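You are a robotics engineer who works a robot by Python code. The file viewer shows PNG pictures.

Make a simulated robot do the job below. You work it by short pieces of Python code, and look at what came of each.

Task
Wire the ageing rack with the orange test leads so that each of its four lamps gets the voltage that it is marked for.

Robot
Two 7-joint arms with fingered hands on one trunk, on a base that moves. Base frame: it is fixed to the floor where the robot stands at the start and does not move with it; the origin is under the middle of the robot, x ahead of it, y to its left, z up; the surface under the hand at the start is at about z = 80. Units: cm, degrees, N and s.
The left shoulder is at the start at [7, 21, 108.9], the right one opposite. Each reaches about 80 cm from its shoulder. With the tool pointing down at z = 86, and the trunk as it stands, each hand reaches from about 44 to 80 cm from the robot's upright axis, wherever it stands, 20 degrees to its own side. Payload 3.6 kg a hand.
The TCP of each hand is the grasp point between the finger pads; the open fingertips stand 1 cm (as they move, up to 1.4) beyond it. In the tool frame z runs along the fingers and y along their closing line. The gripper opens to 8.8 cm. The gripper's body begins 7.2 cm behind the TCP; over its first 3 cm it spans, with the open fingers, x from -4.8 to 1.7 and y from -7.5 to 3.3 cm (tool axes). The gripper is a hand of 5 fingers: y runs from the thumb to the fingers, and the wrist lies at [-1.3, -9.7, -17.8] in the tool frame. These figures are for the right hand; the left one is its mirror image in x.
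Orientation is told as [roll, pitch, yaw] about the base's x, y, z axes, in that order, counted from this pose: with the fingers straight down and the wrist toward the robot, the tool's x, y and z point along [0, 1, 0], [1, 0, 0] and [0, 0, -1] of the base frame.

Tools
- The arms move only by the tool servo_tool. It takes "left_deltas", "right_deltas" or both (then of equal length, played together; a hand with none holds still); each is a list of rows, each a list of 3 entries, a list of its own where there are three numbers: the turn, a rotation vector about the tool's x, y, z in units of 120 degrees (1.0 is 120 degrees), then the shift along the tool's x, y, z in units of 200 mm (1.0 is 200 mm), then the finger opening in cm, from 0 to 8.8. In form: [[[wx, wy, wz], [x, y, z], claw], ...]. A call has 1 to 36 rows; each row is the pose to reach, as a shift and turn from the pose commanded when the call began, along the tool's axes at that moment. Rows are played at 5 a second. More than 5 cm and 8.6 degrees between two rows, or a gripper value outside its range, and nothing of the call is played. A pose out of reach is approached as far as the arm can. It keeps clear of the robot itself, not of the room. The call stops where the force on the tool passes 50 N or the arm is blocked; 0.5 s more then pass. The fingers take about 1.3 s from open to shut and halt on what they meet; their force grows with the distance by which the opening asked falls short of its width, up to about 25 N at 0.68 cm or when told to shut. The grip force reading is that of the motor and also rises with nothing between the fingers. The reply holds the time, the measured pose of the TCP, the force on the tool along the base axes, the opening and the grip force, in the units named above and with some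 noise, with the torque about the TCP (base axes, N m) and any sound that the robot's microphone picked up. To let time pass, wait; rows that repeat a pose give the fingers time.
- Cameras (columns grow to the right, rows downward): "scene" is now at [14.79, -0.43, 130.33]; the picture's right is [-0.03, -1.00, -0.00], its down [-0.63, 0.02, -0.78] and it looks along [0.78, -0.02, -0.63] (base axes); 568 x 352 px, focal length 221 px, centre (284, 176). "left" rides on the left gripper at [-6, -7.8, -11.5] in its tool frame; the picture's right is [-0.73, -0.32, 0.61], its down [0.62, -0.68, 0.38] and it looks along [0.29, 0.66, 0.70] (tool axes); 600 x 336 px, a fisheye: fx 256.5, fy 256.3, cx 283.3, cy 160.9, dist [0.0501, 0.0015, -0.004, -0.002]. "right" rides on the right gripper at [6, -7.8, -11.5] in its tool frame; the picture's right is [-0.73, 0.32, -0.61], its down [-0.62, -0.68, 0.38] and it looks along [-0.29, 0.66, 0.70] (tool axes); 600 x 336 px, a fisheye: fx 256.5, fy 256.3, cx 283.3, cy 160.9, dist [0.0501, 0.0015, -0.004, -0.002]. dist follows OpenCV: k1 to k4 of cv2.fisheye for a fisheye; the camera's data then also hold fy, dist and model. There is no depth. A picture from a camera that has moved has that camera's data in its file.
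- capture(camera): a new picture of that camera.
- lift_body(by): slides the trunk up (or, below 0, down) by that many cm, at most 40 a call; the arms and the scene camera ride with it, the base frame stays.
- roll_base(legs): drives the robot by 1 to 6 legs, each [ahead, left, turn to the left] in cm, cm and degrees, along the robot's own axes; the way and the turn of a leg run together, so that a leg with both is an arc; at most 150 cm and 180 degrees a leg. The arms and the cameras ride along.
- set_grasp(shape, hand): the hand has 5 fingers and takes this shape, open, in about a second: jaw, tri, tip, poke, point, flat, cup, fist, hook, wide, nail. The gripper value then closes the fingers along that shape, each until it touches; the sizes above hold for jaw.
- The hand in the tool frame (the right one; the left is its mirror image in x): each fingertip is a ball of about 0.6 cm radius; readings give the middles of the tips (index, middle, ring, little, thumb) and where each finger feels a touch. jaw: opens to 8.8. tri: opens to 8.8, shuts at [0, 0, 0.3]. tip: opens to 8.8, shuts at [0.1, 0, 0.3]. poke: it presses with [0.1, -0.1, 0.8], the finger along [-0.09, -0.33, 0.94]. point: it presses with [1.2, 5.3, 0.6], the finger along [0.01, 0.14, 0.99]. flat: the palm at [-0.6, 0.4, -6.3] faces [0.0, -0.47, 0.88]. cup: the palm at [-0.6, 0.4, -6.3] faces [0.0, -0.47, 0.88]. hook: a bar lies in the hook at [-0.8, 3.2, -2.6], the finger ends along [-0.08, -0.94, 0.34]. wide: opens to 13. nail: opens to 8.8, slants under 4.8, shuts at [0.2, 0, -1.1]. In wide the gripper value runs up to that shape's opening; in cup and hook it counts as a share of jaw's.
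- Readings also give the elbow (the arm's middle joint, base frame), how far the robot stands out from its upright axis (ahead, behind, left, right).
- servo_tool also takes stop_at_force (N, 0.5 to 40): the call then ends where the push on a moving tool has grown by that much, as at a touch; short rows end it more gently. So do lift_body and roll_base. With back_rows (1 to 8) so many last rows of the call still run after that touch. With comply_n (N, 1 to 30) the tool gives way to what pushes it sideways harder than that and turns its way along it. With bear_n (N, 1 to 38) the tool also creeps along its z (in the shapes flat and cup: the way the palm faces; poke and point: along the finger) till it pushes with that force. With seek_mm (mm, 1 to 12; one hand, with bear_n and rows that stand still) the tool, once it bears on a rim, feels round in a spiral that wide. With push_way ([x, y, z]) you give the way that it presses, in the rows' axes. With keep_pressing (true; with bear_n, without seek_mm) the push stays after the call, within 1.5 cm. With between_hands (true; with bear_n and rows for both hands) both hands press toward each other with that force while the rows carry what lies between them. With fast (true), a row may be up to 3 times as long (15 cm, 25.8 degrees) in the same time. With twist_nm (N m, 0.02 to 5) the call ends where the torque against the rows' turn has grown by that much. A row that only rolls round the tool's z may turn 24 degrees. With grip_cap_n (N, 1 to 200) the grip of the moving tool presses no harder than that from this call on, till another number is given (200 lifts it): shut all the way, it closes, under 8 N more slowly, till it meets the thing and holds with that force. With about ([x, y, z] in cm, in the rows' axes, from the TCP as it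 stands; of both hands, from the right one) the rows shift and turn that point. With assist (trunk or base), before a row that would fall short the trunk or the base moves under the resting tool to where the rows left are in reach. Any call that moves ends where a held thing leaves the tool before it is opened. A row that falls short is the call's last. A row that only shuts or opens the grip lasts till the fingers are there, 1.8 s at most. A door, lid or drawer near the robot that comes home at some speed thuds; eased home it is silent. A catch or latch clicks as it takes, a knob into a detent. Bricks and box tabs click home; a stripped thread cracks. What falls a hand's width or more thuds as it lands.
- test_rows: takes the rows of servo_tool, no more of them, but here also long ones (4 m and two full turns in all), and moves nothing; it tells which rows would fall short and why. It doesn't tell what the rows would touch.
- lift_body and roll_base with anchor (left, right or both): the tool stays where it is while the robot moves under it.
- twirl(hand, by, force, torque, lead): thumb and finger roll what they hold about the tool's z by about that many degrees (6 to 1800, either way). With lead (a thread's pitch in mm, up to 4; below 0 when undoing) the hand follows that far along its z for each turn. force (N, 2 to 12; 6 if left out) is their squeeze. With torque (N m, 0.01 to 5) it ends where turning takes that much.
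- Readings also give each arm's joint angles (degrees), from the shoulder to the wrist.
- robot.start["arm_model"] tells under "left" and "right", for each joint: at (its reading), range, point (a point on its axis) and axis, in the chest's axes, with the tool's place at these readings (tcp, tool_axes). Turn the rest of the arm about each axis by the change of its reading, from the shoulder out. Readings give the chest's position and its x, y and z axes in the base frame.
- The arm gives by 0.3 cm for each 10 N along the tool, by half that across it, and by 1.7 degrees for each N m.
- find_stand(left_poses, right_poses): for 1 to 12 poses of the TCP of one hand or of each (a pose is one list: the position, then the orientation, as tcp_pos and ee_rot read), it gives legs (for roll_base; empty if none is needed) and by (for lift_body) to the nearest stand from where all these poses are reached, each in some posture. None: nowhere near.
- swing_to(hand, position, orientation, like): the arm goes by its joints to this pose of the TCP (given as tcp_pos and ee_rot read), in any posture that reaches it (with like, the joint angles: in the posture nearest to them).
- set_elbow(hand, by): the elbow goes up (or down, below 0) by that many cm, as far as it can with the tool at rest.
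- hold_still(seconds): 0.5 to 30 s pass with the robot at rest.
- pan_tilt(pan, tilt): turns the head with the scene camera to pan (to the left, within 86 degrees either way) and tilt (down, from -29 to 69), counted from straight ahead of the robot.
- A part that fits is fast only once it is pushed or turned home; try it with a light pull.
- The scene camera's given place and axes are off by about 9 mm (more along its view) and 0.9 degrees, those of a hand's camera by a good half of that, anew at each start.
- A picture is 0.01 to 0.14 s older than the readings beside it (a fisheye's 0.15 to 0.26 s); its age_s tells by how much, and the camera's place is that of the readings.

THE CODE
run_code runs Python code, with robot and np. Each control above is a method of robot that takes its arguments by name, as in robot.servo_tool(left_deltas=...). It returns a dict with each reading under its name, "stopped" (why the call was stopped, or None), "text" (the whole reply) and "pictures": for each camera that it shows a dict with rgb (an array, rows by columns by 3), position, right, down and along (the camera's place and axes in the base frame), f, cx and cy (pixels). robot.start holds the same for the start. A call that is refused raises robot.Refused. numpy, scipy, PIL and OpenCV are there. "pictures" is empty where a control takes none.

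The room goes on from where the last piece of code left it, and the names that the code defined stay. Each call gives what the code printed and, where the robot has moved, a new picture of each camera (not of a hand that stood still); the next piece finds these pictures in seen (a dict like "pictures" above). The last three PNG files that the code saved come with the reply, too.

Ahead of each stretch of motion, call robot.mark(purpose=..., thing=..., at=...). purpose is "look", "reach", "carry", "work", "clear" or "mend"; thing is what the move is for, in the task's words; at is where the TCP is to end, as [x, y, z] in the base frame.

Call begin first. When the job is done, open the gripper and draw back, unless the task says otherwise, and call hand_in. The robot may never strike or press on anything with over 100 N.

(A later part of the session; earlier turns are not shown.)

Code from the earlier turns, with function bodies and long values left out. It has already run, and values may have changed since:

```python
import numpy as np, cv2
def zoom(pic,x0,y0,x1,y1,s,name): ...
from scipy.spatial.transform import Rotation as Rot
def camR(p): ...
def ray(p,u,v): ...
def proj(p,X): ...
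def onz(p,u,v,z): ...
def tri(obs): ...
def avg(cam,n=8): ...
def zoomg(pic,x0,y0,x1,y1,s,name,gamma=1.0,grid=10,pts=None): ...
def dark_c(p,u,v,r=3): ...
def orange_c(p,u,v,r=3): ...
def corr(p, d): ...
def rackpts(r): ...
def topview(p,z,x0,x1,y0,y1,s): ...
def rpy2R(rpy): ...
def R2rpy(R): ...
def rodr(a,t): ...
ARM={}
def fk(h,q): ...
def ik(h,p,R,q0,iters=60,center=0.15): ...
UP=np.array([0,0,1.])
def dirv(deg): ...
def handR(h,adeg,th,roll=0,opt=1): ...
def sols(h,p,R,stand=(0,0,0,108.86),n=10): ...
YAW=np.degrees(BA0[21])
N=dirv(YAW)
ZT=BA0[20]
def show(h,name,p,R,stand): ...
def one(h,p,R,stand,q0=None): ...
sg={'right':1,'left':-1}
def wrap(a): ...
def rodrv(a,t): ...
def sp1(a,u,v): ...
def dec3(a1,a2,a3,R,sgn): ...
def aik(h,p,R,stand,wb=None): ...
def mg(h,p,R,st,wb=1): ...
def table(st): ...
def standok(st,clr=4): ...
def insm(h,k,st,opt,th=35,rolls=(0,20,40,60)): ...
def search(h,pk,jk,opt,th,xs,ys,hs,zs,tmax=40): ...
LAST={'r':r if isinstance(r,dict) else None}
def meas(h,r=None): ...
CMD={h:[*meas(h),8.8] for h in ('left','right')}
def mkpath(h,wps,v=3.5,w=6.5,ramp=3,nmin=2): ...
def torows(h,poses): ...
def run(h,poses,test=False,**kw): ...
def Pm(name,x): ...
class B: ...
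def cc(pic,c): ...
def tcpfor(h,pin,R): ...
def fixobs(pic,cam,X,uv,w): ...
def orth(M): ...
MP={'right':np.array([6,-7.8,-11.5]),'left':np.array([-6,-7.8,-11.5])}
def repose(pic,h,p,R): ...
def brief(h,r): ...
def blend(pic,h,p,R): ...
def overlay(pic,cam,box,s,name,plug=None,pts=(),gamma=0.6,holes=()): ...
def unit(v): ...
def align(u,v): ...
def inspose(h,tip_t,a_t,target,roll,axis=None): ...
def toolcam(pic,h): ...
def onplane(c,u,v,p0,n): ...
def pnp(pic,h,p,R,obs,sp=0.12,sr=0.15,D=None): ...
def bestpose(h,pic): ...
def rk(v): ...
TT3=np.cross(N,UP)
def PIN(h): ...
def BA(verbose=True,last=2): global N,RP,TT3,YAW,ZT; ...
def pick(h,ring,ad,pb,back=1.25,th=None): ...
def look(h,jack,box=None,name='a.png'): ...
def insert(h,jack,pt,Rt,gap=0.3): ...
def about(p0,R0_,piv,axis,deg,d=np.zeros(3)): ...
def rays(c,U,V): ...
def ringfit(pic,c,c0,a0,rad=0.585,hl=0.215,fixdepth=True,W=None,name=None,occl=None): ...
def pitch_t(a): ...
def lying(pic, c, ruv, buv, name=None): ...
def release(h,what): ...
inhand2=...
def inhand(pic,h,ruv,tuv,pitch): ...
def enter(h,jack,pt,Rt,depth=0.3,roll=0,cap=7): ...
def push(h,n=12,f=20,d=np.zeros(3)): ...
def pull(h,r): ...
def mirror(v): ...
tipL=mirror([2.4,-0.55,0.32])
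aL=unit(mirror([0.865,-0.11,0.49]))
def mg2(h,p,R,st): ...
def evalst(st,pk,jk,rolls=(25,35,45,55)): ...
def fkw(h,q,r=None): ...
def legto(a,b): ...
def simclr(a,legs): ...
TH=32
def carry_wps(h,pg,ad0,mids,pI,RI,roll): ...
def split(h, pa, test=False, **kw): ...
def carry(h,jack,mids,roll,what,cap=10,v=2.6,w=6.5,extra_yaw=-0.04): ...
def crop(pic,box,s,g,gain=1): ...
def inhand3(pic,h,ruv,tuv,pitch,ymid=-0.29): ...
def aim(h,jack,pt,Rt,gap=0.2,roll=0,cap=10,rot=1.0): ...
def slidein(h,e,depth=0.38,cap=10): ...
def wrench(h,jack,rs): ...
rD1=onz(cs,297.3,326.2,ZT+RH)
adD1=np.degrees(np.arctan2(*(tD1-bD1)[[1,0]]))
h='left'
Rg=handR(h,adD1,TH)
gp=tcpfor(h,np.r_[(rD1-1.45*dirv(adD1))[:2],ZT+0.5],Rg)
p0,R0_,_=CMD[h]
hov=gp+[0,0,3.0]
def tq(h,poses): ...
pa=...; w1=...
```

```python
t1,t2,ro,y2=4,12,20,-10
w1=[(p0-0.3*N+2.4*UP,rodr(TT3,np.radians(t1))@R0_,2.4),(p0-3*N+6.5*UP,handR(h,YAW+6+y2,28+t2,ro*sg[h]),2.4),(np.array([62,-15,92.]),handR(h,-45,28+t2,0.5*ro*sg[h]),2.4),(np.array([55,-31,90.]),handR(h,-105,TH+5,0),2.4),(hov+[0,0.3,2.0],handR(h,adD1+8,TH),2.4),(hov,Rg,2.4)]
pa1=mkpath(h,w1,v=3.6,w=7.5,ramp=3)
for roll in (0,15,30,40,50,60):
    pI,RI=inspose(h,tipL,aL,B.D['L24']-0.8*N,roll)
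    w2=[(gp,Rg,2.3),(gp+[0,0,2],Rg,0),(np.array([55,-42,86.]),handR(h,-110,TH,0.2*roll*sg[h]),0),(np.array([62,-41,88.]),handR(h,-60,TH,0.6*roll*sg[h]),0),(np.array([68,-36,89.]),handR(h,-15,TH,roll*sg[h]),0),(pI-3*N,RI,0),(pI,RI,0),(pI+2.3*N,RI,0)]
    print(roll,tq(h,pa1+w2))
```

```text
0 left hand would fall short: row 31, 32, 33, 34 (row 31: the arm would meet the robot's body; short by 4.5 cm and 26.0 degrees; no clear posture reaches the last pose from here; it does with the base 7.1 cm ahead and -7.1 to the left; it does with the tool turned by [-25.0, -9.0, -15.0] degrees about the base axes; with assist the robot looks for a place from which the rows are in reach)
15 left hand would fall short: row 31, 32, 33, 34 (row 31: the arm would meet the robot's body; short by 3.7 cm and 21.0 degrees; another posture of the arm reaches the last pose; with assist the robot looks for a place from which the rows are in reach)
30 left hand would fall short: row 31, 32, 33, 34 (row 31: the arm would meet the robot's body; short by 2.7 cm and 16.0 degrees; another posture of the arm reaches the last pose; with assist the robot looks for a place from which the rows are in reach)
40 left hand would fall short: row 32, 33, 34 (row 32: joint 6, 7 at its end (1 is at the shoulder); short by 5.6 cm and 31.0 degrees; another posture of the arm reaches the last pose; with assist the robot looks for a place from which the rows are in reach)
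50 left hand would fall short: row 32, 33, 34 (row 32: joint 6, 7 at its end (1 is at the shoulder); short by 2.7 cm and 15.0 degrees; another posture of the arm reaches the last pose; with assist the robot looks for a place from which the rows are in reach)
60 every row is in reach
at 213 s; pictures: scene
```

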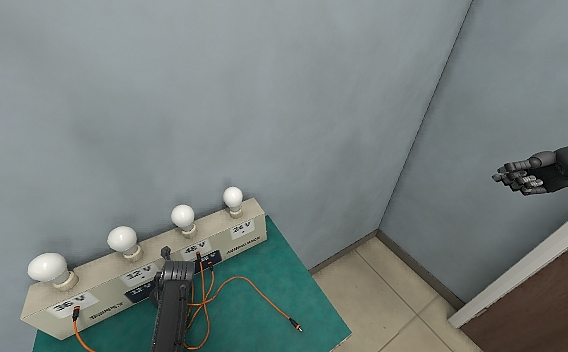

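```python
for roll in (55,60,68,75,85):
    pI,RI=inspose(h,tipL,aL,B.D['L24']-0.8*N,roll)
    w2=[(gp,Rg,2.3),(np.array([55,-42,86.]),handR(h,-110,TH,0.3*roll*sg[h]),0),(np.array([62,-41,88.]),handR(h,-60,TH,0.7*roll*sg[h]),0),(np.array([68,-36,89.]),handR(h,-15,TH,roll*sg[h]),0),(pI-3*N,RI,0),(pI,RI,0),(pI+2.3*N,RI,0)]
    out=[]
    for dR in (np.eye(3),rodr(UP,np.radians(8)),rodr(UP,np.radians(-8)),rodr(TT3,np.radians(8)),rodr(TT3,np.radians(-8))):
        s_=tq(h,pa1+w2+[(pI+0.8*N,dR@RI,0),(pI+2.3*N,dR@RI,0)]); out.append('ok' if 'every' in s_ else s_[28:130])
    cam=pI+1.7*N+RI@MP[h]
    print(roll,out,'cam',rk(cam-B.D['L24']).round(1))
print(ARM[h]['rng'])
```

```text
55 ['row 31 (row 31: joint 6, 7 at its end (1 is at the shoulder); short by 0.8 cm and 4.0 degrees; another', 'row 31 (row 31: joint 6, 7 at its end (1 is at the shoulder); short by 0.8 cm and 4.0 degrees; another', 'row 31 (row 31: joint 6, 7 at its end (1 is at the shoulder); short by 0.8 cm and 4.0 degrees; another', 'row 31 (row 31: joint 6, 7 at its end (1 is at the shoulder); short by 0.8 cm and 4.0 degrees; another', 'row 31, 34 (row 31: joint 6, 7 at its end (1 is at the shoulder); short by 0.8 cm and 4.0 degrees; ano'] cam [-1.  -5.5 13.1]
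60 ['ok', 'ok', 'ok', 'ok', 'ok'] cam [-1.  -6.6 12.6]
68 ['ok', 'ok', 'ok', 'ok', 'ok'] cam [-1.  -8.3 11.5]
75 ['ok', 'ok', 'ok', 'ok', 'ok'] cam [-1.  -9.7 10.4]
85 ['ok', 'ok', 'ok', 'ok', 'ok'] cam [ -1.  -11.3   8.6]
[[ -66.  170.]
 [ -23.  147.]
 [-147.  147.]
 [   2.  144.]
 [-164.  164.]
 [ -81.   81.]
 [-172.  172.]]
at 213 s; pictures: scene
```

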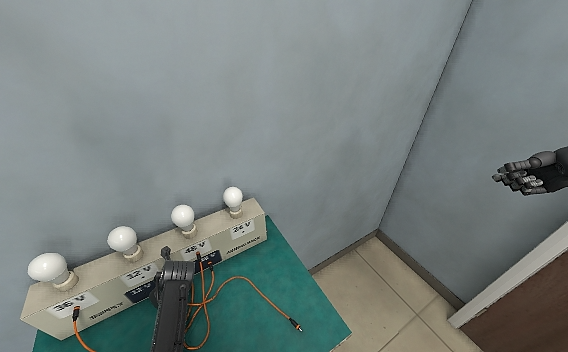

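```python
robot.mark(purpose='reach',thing='24 V lead, lamp plug',at=gp.round(1).tolist())
r=run(h,pa1+pa1[-1:],stop_at_force=None) if False else run(h,pa1+pa1[-1:])
pic=avg('left',5); pb,Rb=bestpose('left',pic); c=cc(repose(pic,h,pb,Rb),'L')
print(proj(c,rD1))
overlay(pic,c,(250,180,370,270),9,'a.png',(rD1,dirv(adD1)))
ps=avg('scene',5); zoomg(ps,120,220,360,352,5,'b.png',0.7)
```

```text
stopped: None | time: 219.4 | tcp_pos: [51.37, -40.2, 82.33] | ee_rot: [-32.0, 0.0, -60.5] | force: [1.2, -0.1, 0.1] | moment: [-0.01, -0.01, 0.02] | gripper_width: 2.4 | grasp_force: 0.1 | shape: nail | fingertips: [[-0.13, 1.82, -1.06], [0.75, -0.34, -4.05], [2.15, -0.58, -4.56], [3.0, -0.65, -5.21], [-0.27, -1.94, -1.1]] | joint angles: [32.5, 29.4, -76.3, 89.0, 68.2, -30.3, 8.6] | elbow: [47.59, -0.22, 107.35] | left joints allow a turn about the tool's z of: [0.0, -160.0] | chest position: [16.89, -26.64, 130.7]
   err to last row [-0.04  0.05 -0.14] [-0.   -0.   -0.03]
[312.6  217.09]
at 219 s; pictures: scene, left, a.png, b.png
```

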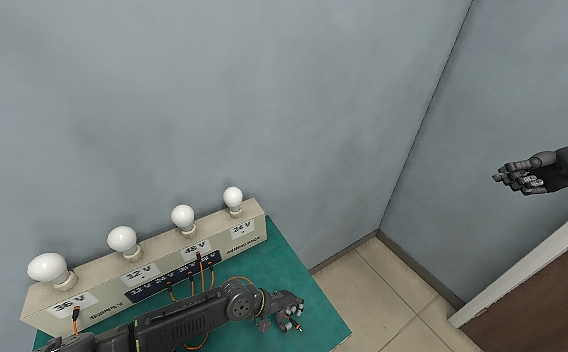

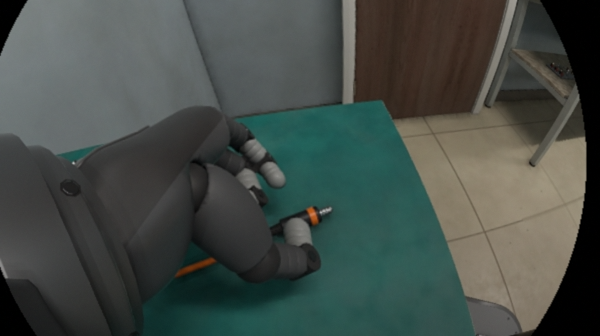

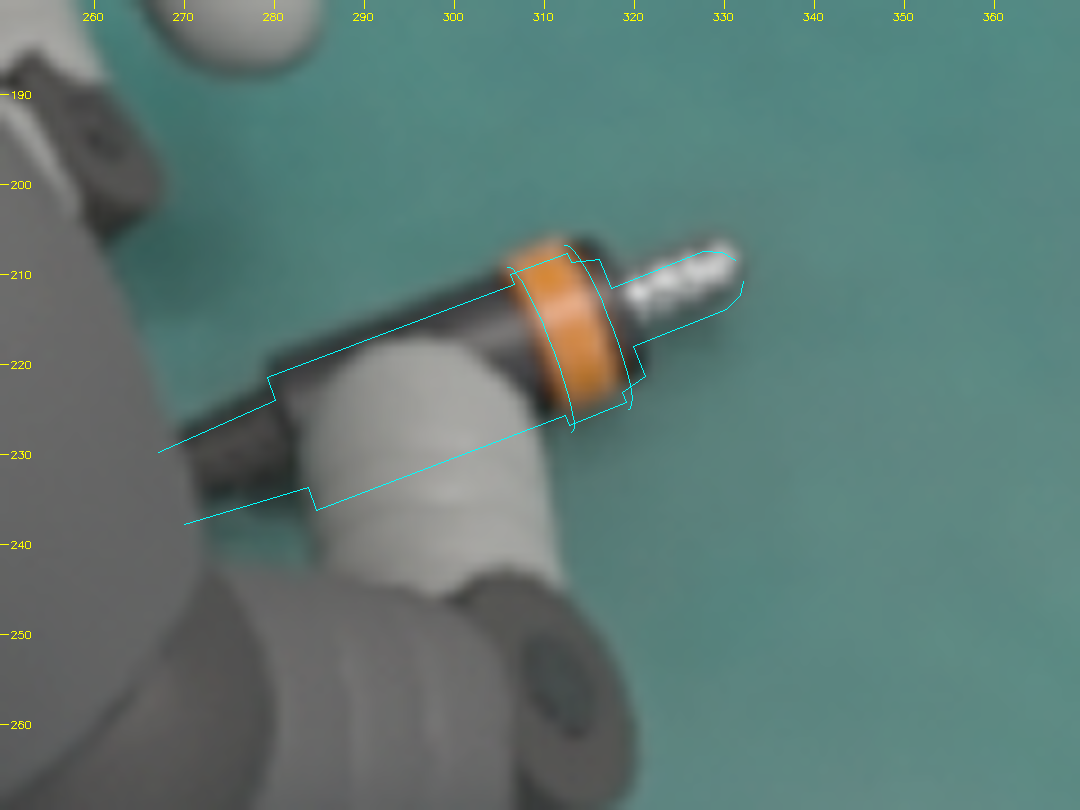

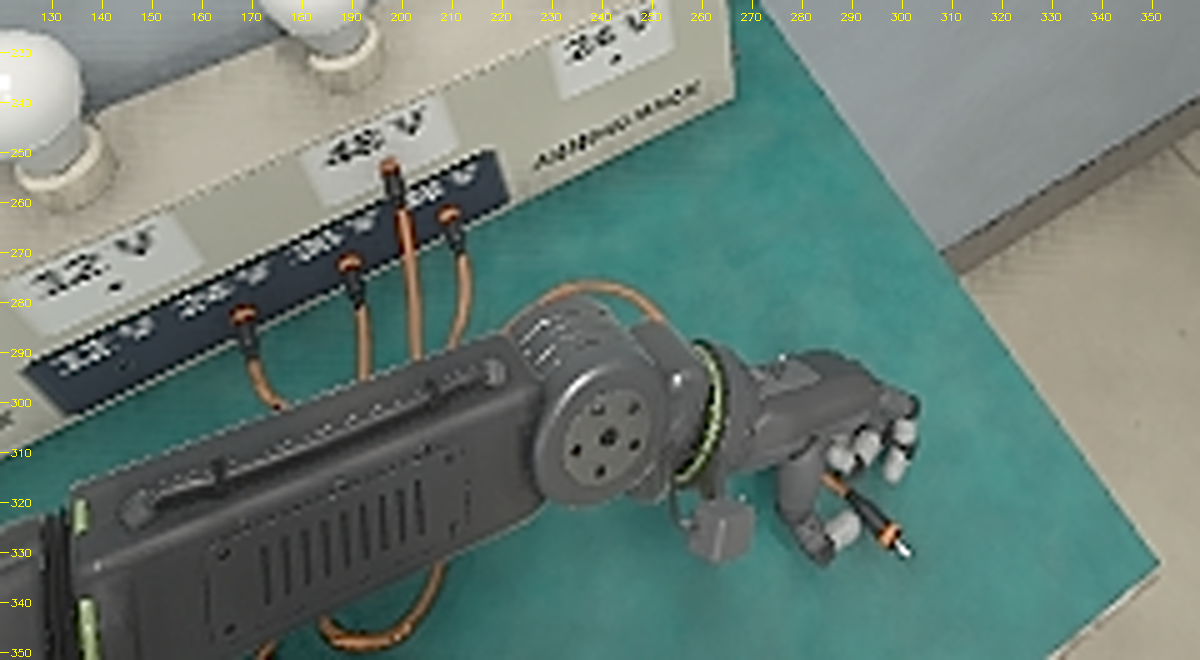

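```python
ring,ad=lying(pic,c,(312.7,215.3),(271,231))
tp_=onz(c,331,208.6,ZT+.6); bk=onz(c,271,231,ZT+.48); ad2=np.degrees(np.arctan2(*(tp_-bk)[[1,0]])); print(ad2)
r=pick(h,ring,(ad+ad2)/2,pb,back=1.42)
pic=avg('left',5); pb,Rb=bestpose('left',pic)
cen,a,tc=inhand2(pic,h)
overlay(pic,tc,(250,160,350,240),11,'a.png',(cen,a))
```

```text
ring [ 50.5  -40.76  80.61] dir by rear -151.9 by ring -151.0 len 2.79 {'r': np.float64(0.52), 'hl': np.float64(0.212), 'blur': np.float64(1.24), 'rms': 2.1}
-151.86092464100037
stopped: None | time: 220.6 | tcp_pos: [51.47, -40.35, 80.03] | ee_rot: [-31.9, -0.1, -61.9] | force: [1.4, -0.3, 0.3] | moment: [0.01, -0.02, 0.0] | gripper_width: 2.41 | grasp_force: 0.0 | shape: nail | fingertips: [[-0.1, 1.81, -0.93], [0.75, -0.34, -4.05], [2.15, -0.58, -4.56], [3.0, -0.65, -5.21], [-0.18, -1.74, -1.08]] | joint angles: [32.2, 26.6, -77.3, 82.2, 75.0, -28.5, -0.9] | elbow: [47.46, -1.65, 106.96] | left joints allow a turn about the tool's z of: [0.0, 0.0] | chest position: [16.84, -26.54, 130.69]
   err to last row [0.02 0.01 0.01] [-0.04 -0.14 -0.04]
stopped: None | time: 223.1 | tcp_pos: [51.47, -40.33, 79.64] | ee_rot: [-31.8, -0.1, -61.9] | force: [0.2, -0.5, 4.1] | mean force: [-0.01, 0.2, 2.14] | moment: [0.02, -0.02, 0.01] | gripper_width: 0.65 | grasp_force: 5.5 | shape: nail | fingertips: [[-0.31, 0.7, -1.03], [0.68, -0.32, -4.31], [2.16, -0.64, -4.93], [2.96, -0.76, -5.41], [-0.2, -1.41, -1.17]] | touch: [[-0.14, 0.52, -0.89], -, -, -, [-0.12, -0.94, -0.91]] | joint angles: [32.0, 26.3, -77.2, 81.4, 75.8, -28.3, -2.0] | elbow: [47.45, -1.83, 106.87] | left joints allow a turn about the tool's z of: [0.0, 0.0] | chest position: [16.95, -26.44, 130.75]
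   err to last row [ 0.02  0.03 -0.38] [ 0.01 -0.22 -0.04]
tips [array([ 52.05, -40.81,  80.68]), array([ 51.2 , -38.87,  80.74])]
ring [-1.32 -0.14 -0.16] pitch,yaw (np.float64(28.4), np.float64(1.3)) {'r': np.float64(0.533), 'hl': np.float64(0.21), 'blur': np.float64(1.27), 'rms': 2.2} [310.41 195.76]
at 223 s; pictures: scene, left, a.png
```

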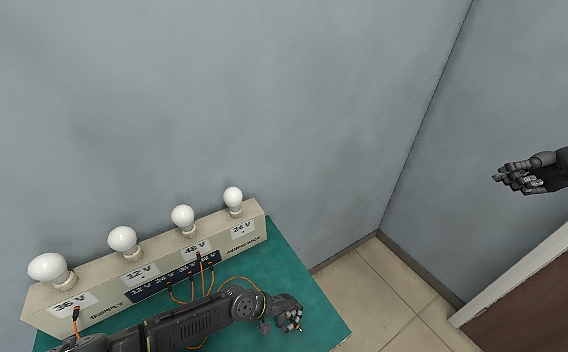

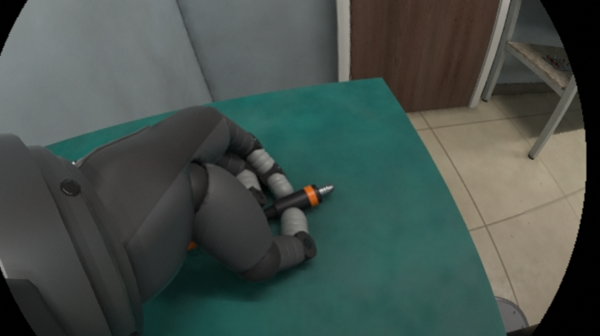

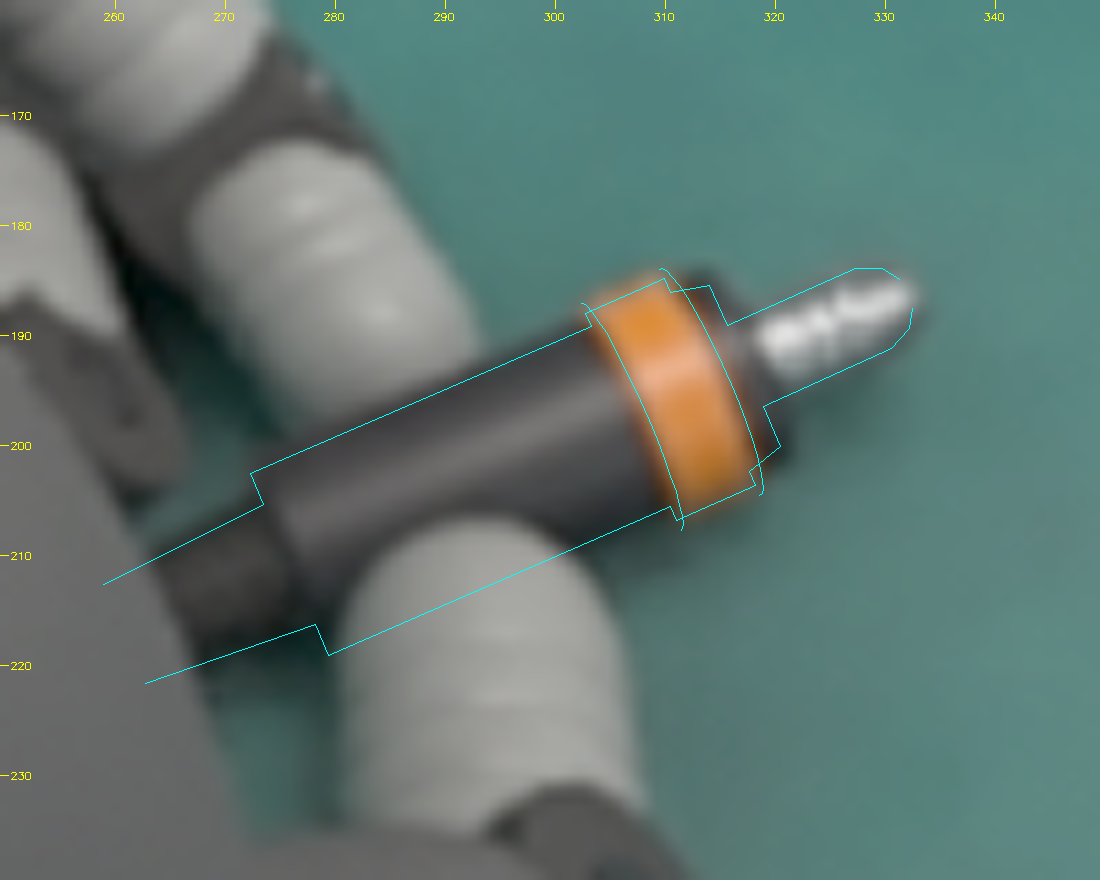

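```python
ring_t,a_t,tip_t=inhand3(pic,h,(310.4,195.8),(333.3,186.0),30,ymid=-0.3)
print(ring_t,a_t)
def carry2(h,jack,mids,roll,what,cap=10,v=2.6,w=7,extra_yaw=-0.02,up=0,go=True):
    a_v=unit(a_t+np.array([0,extra_yaw,0])); tip_v=ring_t+1.42*a_v
    pI,RI=inspose(h,tip_v,a_v,B.D[jack]-0.8*N,roll)
    p0,Rg,_=CMD[h]
    w_=[(p0+[0,0,1.8],Rg,0)]+[(np.array(p_,float),handR(h,ad,TH,ro*sg[h]),0) for p_,ad,ro in mids]+[(pI-2.5*N+up*UP,RI,0),(pI,RI,0)]
    pa=mkpath(h,w_,v=v,w=w,ramp=3)
    if len(pa)>35: print('too long',len(pa)); return None
    t=run(h,pa+[(pI+2.3*N,RI,0)],test=True)
    if 'short' in t['text'] or not go: return None
    robot.mark(purpose='carry',thing=what,at=pI.round(1).tolist())
    return run(h,pa+pa[-1:],grip_cap_n=cap)
r=carry2(h,'L24',[((56,-41,85),-112,18),((63,-39,88),-62,44),((70,-35,89.5),-12,64)],68,'24 V lead, lamp plug',w=7.3)
if r: pic,pb,Rb=look(h,'L24')
```

```text
dz -0.07 pinch [-0.28 -0.3  -1.01] ring [-1.4  -0.27 -0.37] a (np.float64(30.0), np.float64(1.3)) len 1.41
[-1.4  -0.27 -0.37] [-0.87  0.02  0.5 ]
29 rows: every row is in reach
left fingertips at the last pose, as now bent (base frame): [[78.0, -31.5, 89.3], [75.1, -30.3, 91.1], [73.7, -30.9, 91.3], [72.7, -31.2, 91.4], [77.9, -32.1, 91.2]]
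stopped: None | time: 229.3 | tcp_pos: [76.1, -33.17, 89.45] | ee_rot: [-30.2, 67.8, 102.8] | force: [-1.2, 0.2, -0.5] | moment: [0.04, 0.0, 0.03] | gripper_width: 0.42 | grasp_force: 4.0 | shape: nail | fingertips: [[-0.31, 0.7, -1.03], [0.62, -0.18, -4.76], [2.09, -0.4, -5.39], [3.11, -0.51, -5.78], [-0.21, -1.19, -1.16]] | touch: [[-0.19, 0.29, -0.92], -, -, -, [-0.11, -0.81, -1.11]] | joint angles: [14.9, 5.1, -18.8, 87.7, 8.4, -64.9, 162.7] | elbow: [39.84, -9.23, 102.07] | left joints allow a turn about the tool's z of: [90.0, -60.0] | chest position: [16.99, -26.49, 130.8]
   err to last row [-0.08 -0.08 -0.24] [ 0.19  0.1  -0.21]
pred {'L24': [347.8, 180.7]}
tip-hole [-0.85  0.04 -0.12]
at 229 s; pictures: scene, left, a.png
```

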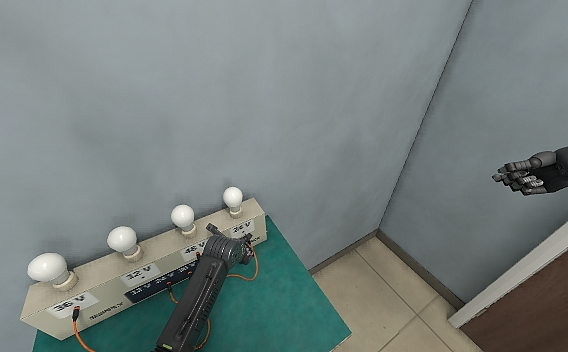

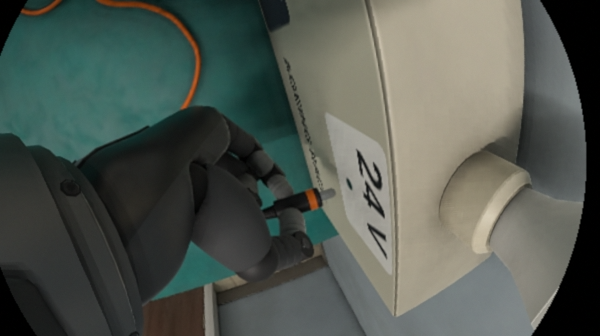

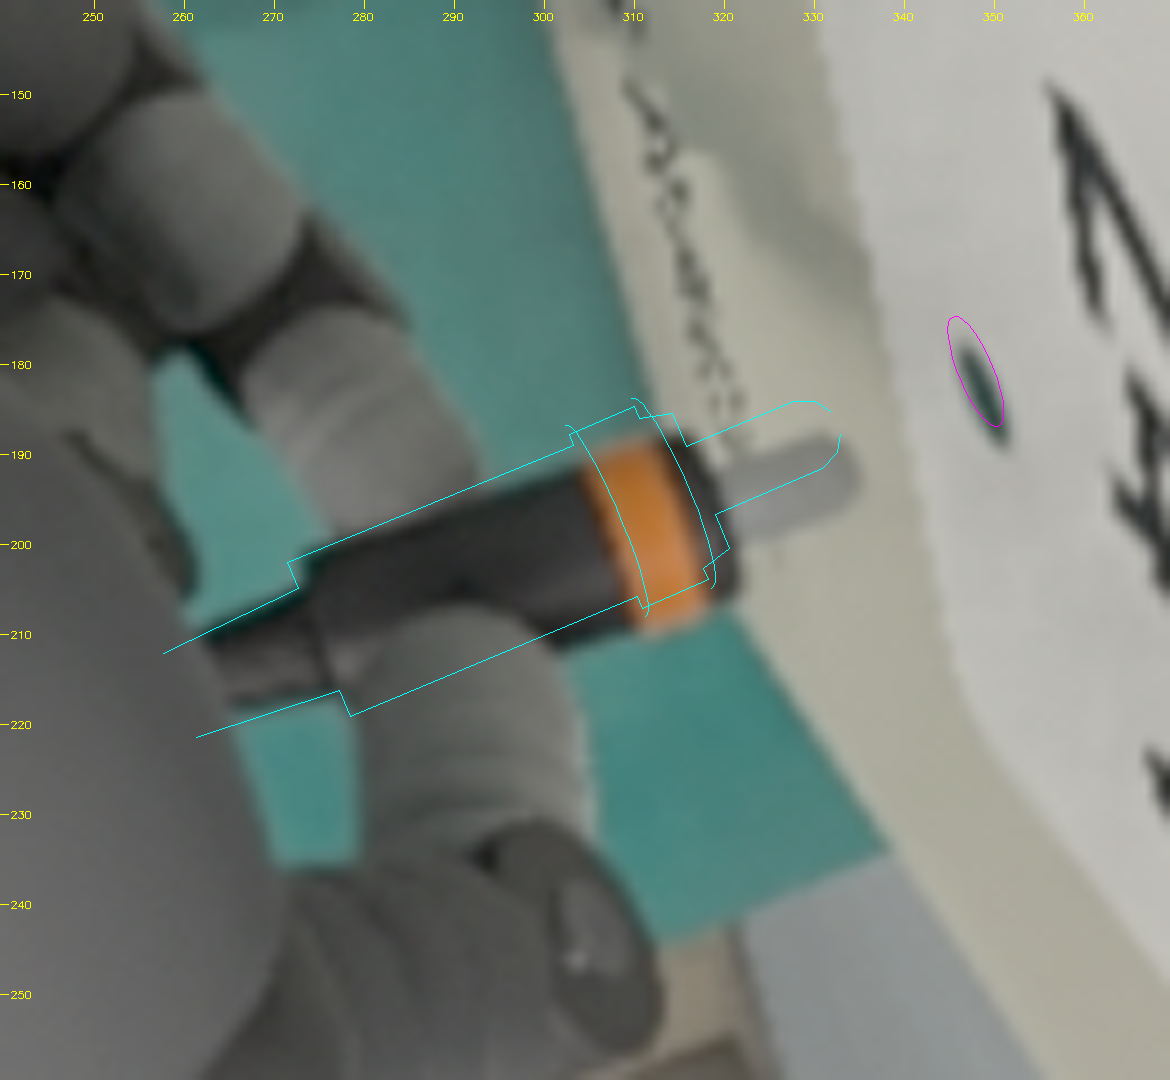

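```python
cen,a,tc=inhand2(pic,h)
u,v=dark_c(pic,348.8,183.3,8) if False else (None,None)
zoomg(pic,295,170,360,215,18,'a.png',0.8)
ps=avg('scene',8); zoomg(ps,225,220,270,260,22,'b.png',0.7)
print(LAST['r']['left_grasp_force'])
```

```text
ring [-1.3  -0.38 -0.24] pitch,yaw (np.float64(28.7), np.float64(-4.5)) {'r': np.float64(0.517), 'hl': np.float64(0.21), 'blur': np.float64(1.25), 'rms': 3.8} [311.09 199.  ]
4.0
at 229 s; pictures: a.png, b.png
```

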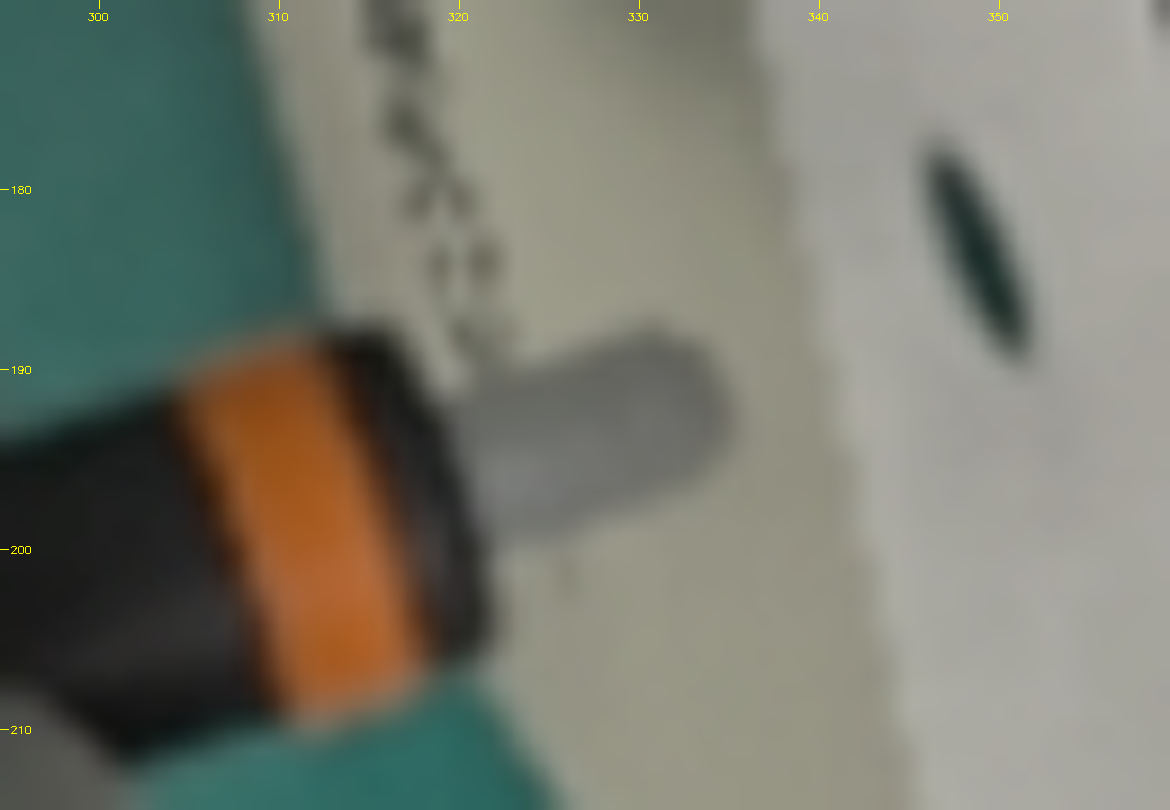

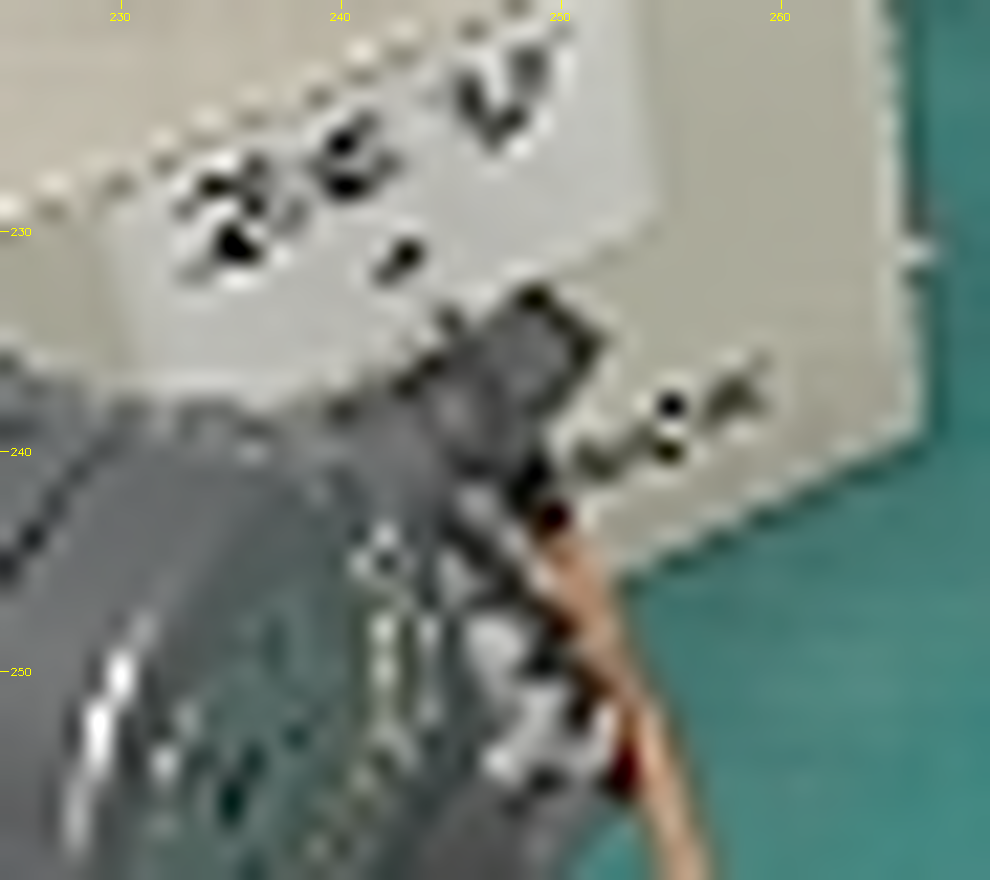

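```python
hu,hv=dark_c(pic,348.9,183.4,7); print(hu,hv)
pt,Rt=pnp(pic,h,pb,Rb,{'L24':(hu,hv,0.3)})
ring_t,a_t,tip_t=inhand3(pic,h,(311.1,199.0),(335.3,191.8),30,ymid=-0.26)
print('tip-hole',rk(pt+Rt@tip_t-B.D['L24']),'axis',rk(Rt@a_t))
cs=cc(ps,'S'); su,sv=dark_c(ps,242.7,231.3,2); print('scene hole',su,sv,'pred',proj(cs,B.D['L24']))
dd=np.array([su,sv])-proj(cs,B.D['L24'])
print('scene tip pred',proj(cs,pt+Rt@tip_t)+dd,'ring',proj(cs,pt+Rt@ring_t)+dd)
cl=cc(repose(pic,h,pt,Rt),'L'); vd=unit(pt+Rt@tip_t-cl['position']); print('view dir',rk(vd),'scene px per cm along it',proj(cs,pt+Rt@tip_t+vd)-proj(cs,pt+Rt@tip_t))
overlay(ps,cs,(236,226,256,246),50,'b.png',None,pts=[proj(cs,pt+Rt@tip_t)+dd,proj(cs,pt+Rt@(tip_t-0.5*a_t))+dd]) if False else zoomg(ps,236,226,256,246,50,'b.png',1.0,5,None)
```

```text
348.8444009977752 183.5555720353266
pnp dp [-0.02  0.13 -0.1 ] dr [-0.01  0.01  0.01] res [-0.06 -0.18]
dz 0.05 pinch [-0.22 -0.26 -0.9 ] ring [-1.31 -0.4  -0.27] a (np.float64(30.0), np.float64(-6.5)) len 1.4
tip-hole [-0.87  0.14  0.04] axis [0.99 0.05 0.11]
scene hole 242.6823348102485 231.45588518589867 pred [242.71 231.28]
scene tip pred [244.09 233.06] ring [245.65 236.47]
view dir [ 0.24  0.59 -0.77] scene px per cm along it [1.62 0.17]
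at 229 s; pictures: b.png
```

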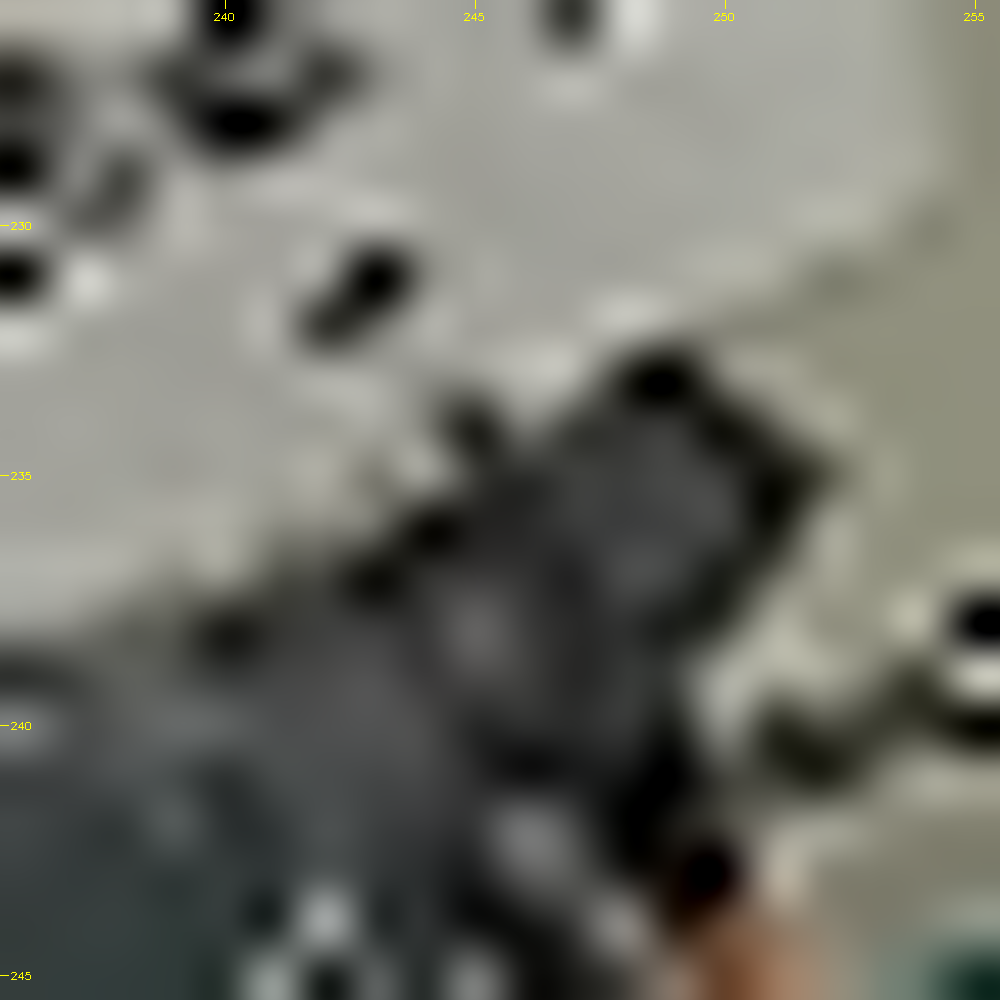

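```python
tip_t=tip_t+0.04*(Rt.T@vd); ring_t=ring_t+0.04*(Rt.T@vd)
r=aim(h,'L24',pt,Rt,gap=0.2)
pic,pb,Rb=look(h,'L24')
cen,a,tc=inhand2(pic,h)
zoomg(pic,295,170,360,215,18,'b.png',0.8)
ps=avg('scene',8); zoomg(ps,236,226,256,246,40,'c.png',1.0,5,None)
```

```text
tip-hole [-0.87  0.16  0.01] axis [0.99 0.05 0.11]
stopped: None | time: 230.2 | tcp_pos: [76.78, -32.85, 89.82] | ee_rot: [-14.8, 66.9, 119.7] | force: [0.0, 1.0, 0.3] | moment: [0.01, -0.02, 0.02] | gripper_width: 0.42 | grasp_force: 4.3 | shape: nail | fingertips: [[-0.31, 0.7, -1.03], [0.62, -0.18, -4.76], [2.09, -0.4, -5.39], [3.11, -0.51, -5.78], [-0.21, -1.19, -1.16]] | touch: [[-0.19, 0.34, -0.92], -, -, -, [-0.17, -0.83, -1.07]] | joint angles: [17.6, 3.9, -16.5, 85.7, 11.2, -70.3, 163.9] | elbow: [40.83, -9.92, 102.7] | left joints allow a turn about the tool's z of: [130.0, -50.0] | chest position: [16.83, -26.69, 130.79]
   err to last row [ 0.01  0.05 -0.12] [ 0.25 -0.01 -0.2 ]
pred {'L24': [336.8, 188.8]}
tip-hole [-0.12  0.09  0.11]
ring [-1.28 -0.46 -0.23] pitch,yaw (np.float64(28.7), np.float64(-5.3)) {'r': np.float64(0.6), 'hl': np.float64(0.205), 'blur': np.float64(1.22), 'rms': 4.4} [311.44 200.26]
at 230 s; pictures: scene, left, a.png, b.png, c.png
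```

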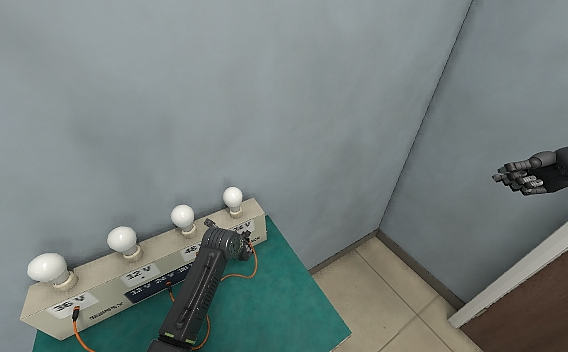

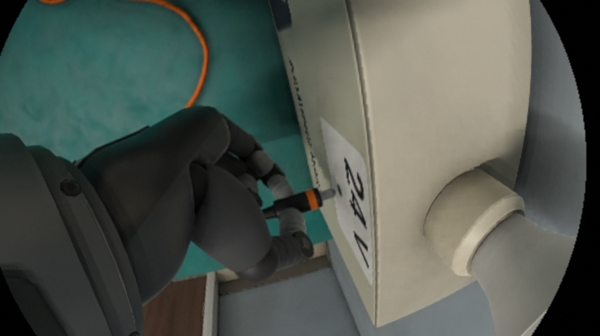

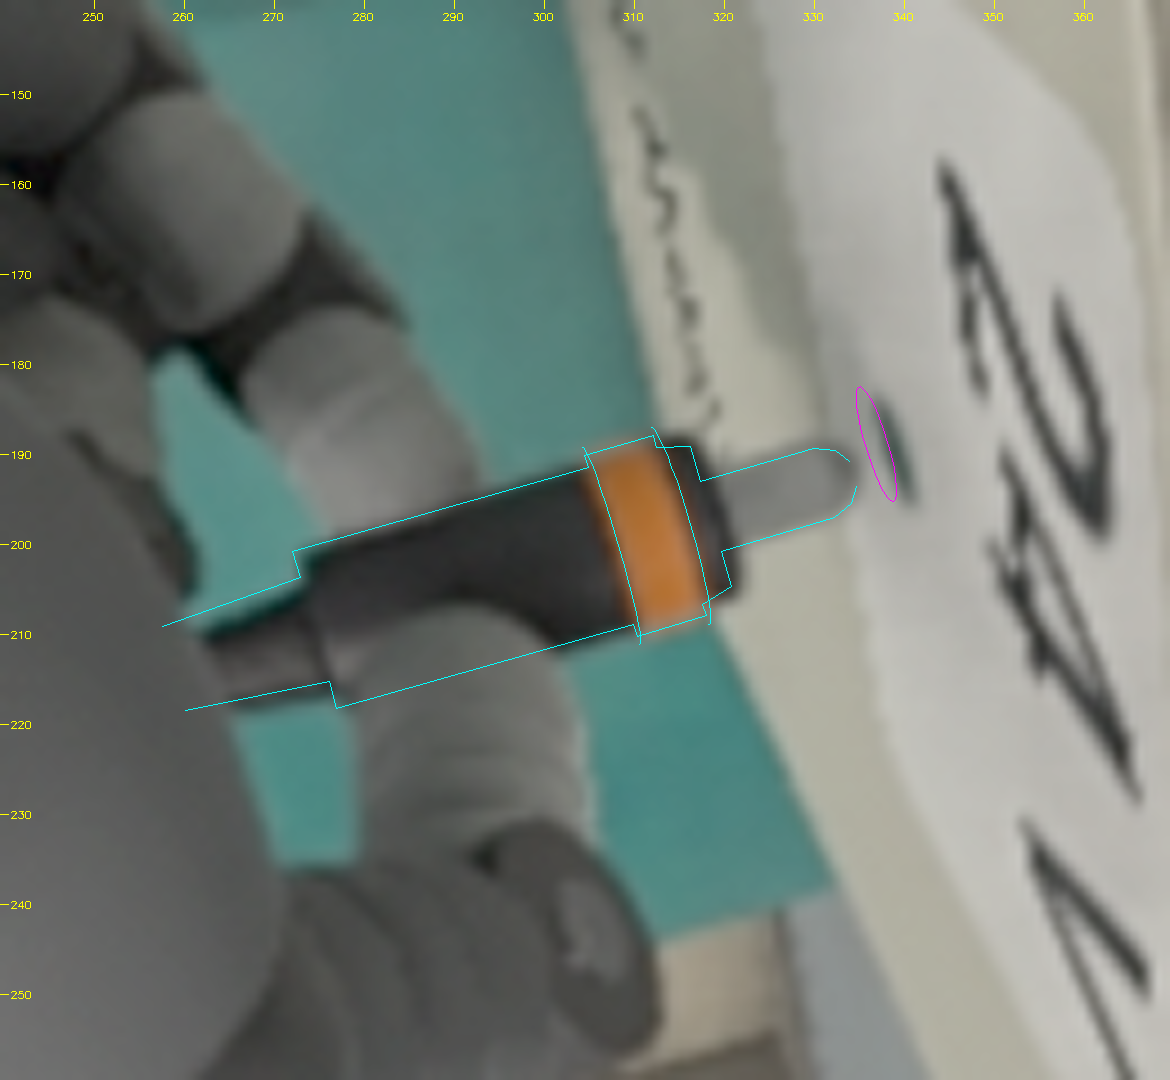

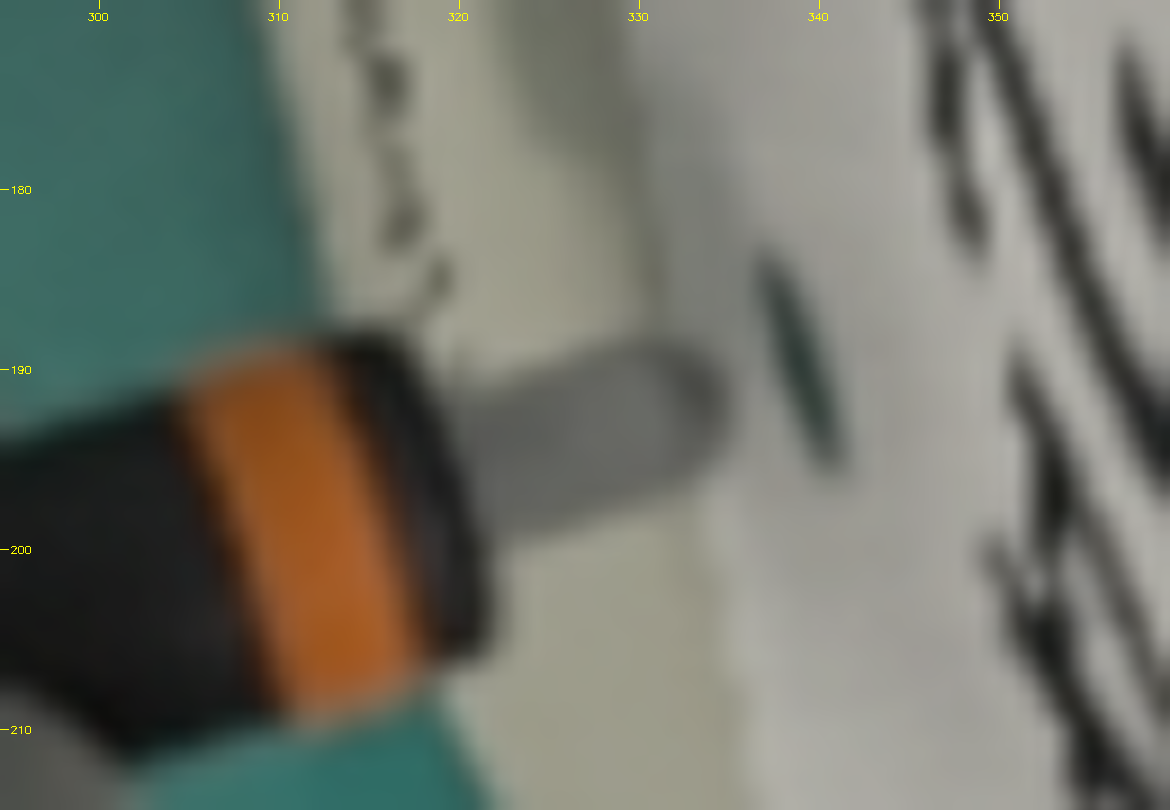

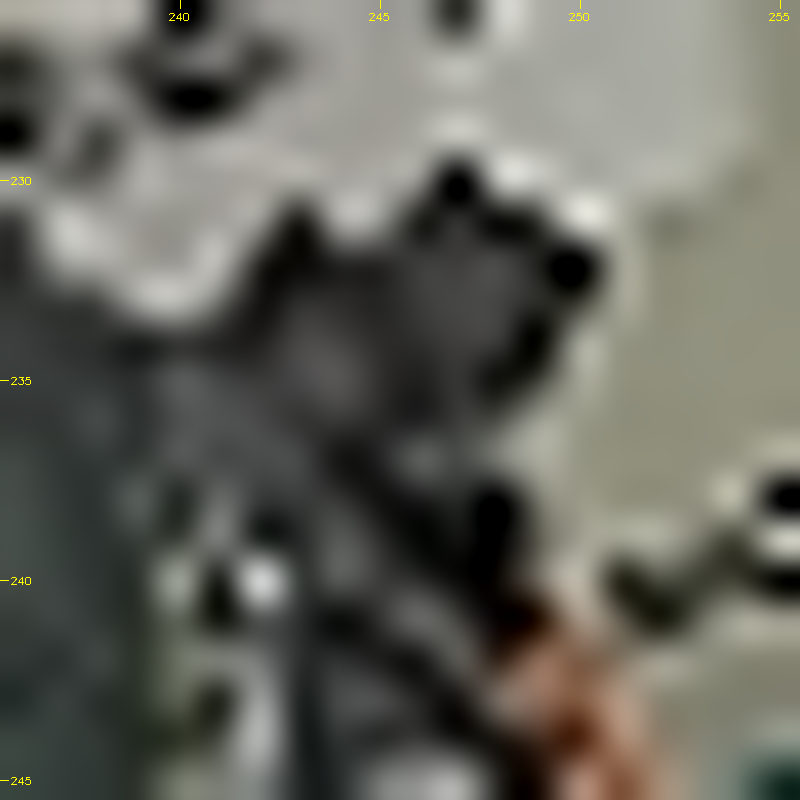

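```python
pt,Rt=pnp(pic,h,pb,Rb,{'L24':(339.0,189.9,0.3)})
e=rk(pt+Rt@tip_t-B.D['L24']); print(e,rk(Rt@a_t))
robot.mark(purpose='work',thing='24 V lead, lamp plug',at=(CMD[h][0]+1.2*N).round(1).tolist())
F=slidein(h,e,depth=0.38)
pic,pb,Rb=look(h,'L24')
zoomg(pic,295,170,360,215,18,'b.png',0.8)
```

```text
pnp dp [-0.11  0.04 -0.07] dr [-0.    0.    0.01] res [-0.14 -0.07]
[-0.22  0.02  0.04] [1. 0. 0.]
stopped: None | time: 231.8 | tcp_pos: [77.23, -32.72, 89.8] | ee_rot: [-15.1, 67.0, 119.3] | force: [-3.7, -0.1, -0.9] | mean force: [-4.22, -0.85, 0.14] | moment: [-0.04, -0.03, 0.04] | gripper_width: 0.35 | grasp_force: 10.2 | shape: nail | fingertips: [[-0.43, 0.54, -1.01], [0.68, -0.2, -4.91], [2.14, -0.44, -5.48], [3.12, -0.53, -5.92], [-0.06, -1.2, -1.11]] | touch: [[-0.28, 0.36, -0.84], -, -, -, [-0.21, -0.81, -0.97]] | joint angles: [18.5, 3.9, -16.2, 84.2, 11.7, -69.8, 163.4] | elbow: [41.39, -10.04, 102.78] | left joints allow a turn about the tool's z of: [120.0, -50.0] | chest position: [16.73, -26.76, 130.84]
   err to last row [-0.12  0.02 -0.1 ] [ 0.23 -0.16 -0.33]
force [-4.3  -0.14  0.14]
pred {'L24': [328.6, 191.3]}
tip-hole [0.37 0.13 0.05]
at 232 s; pictures: scene, left, a.png, b.png
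```

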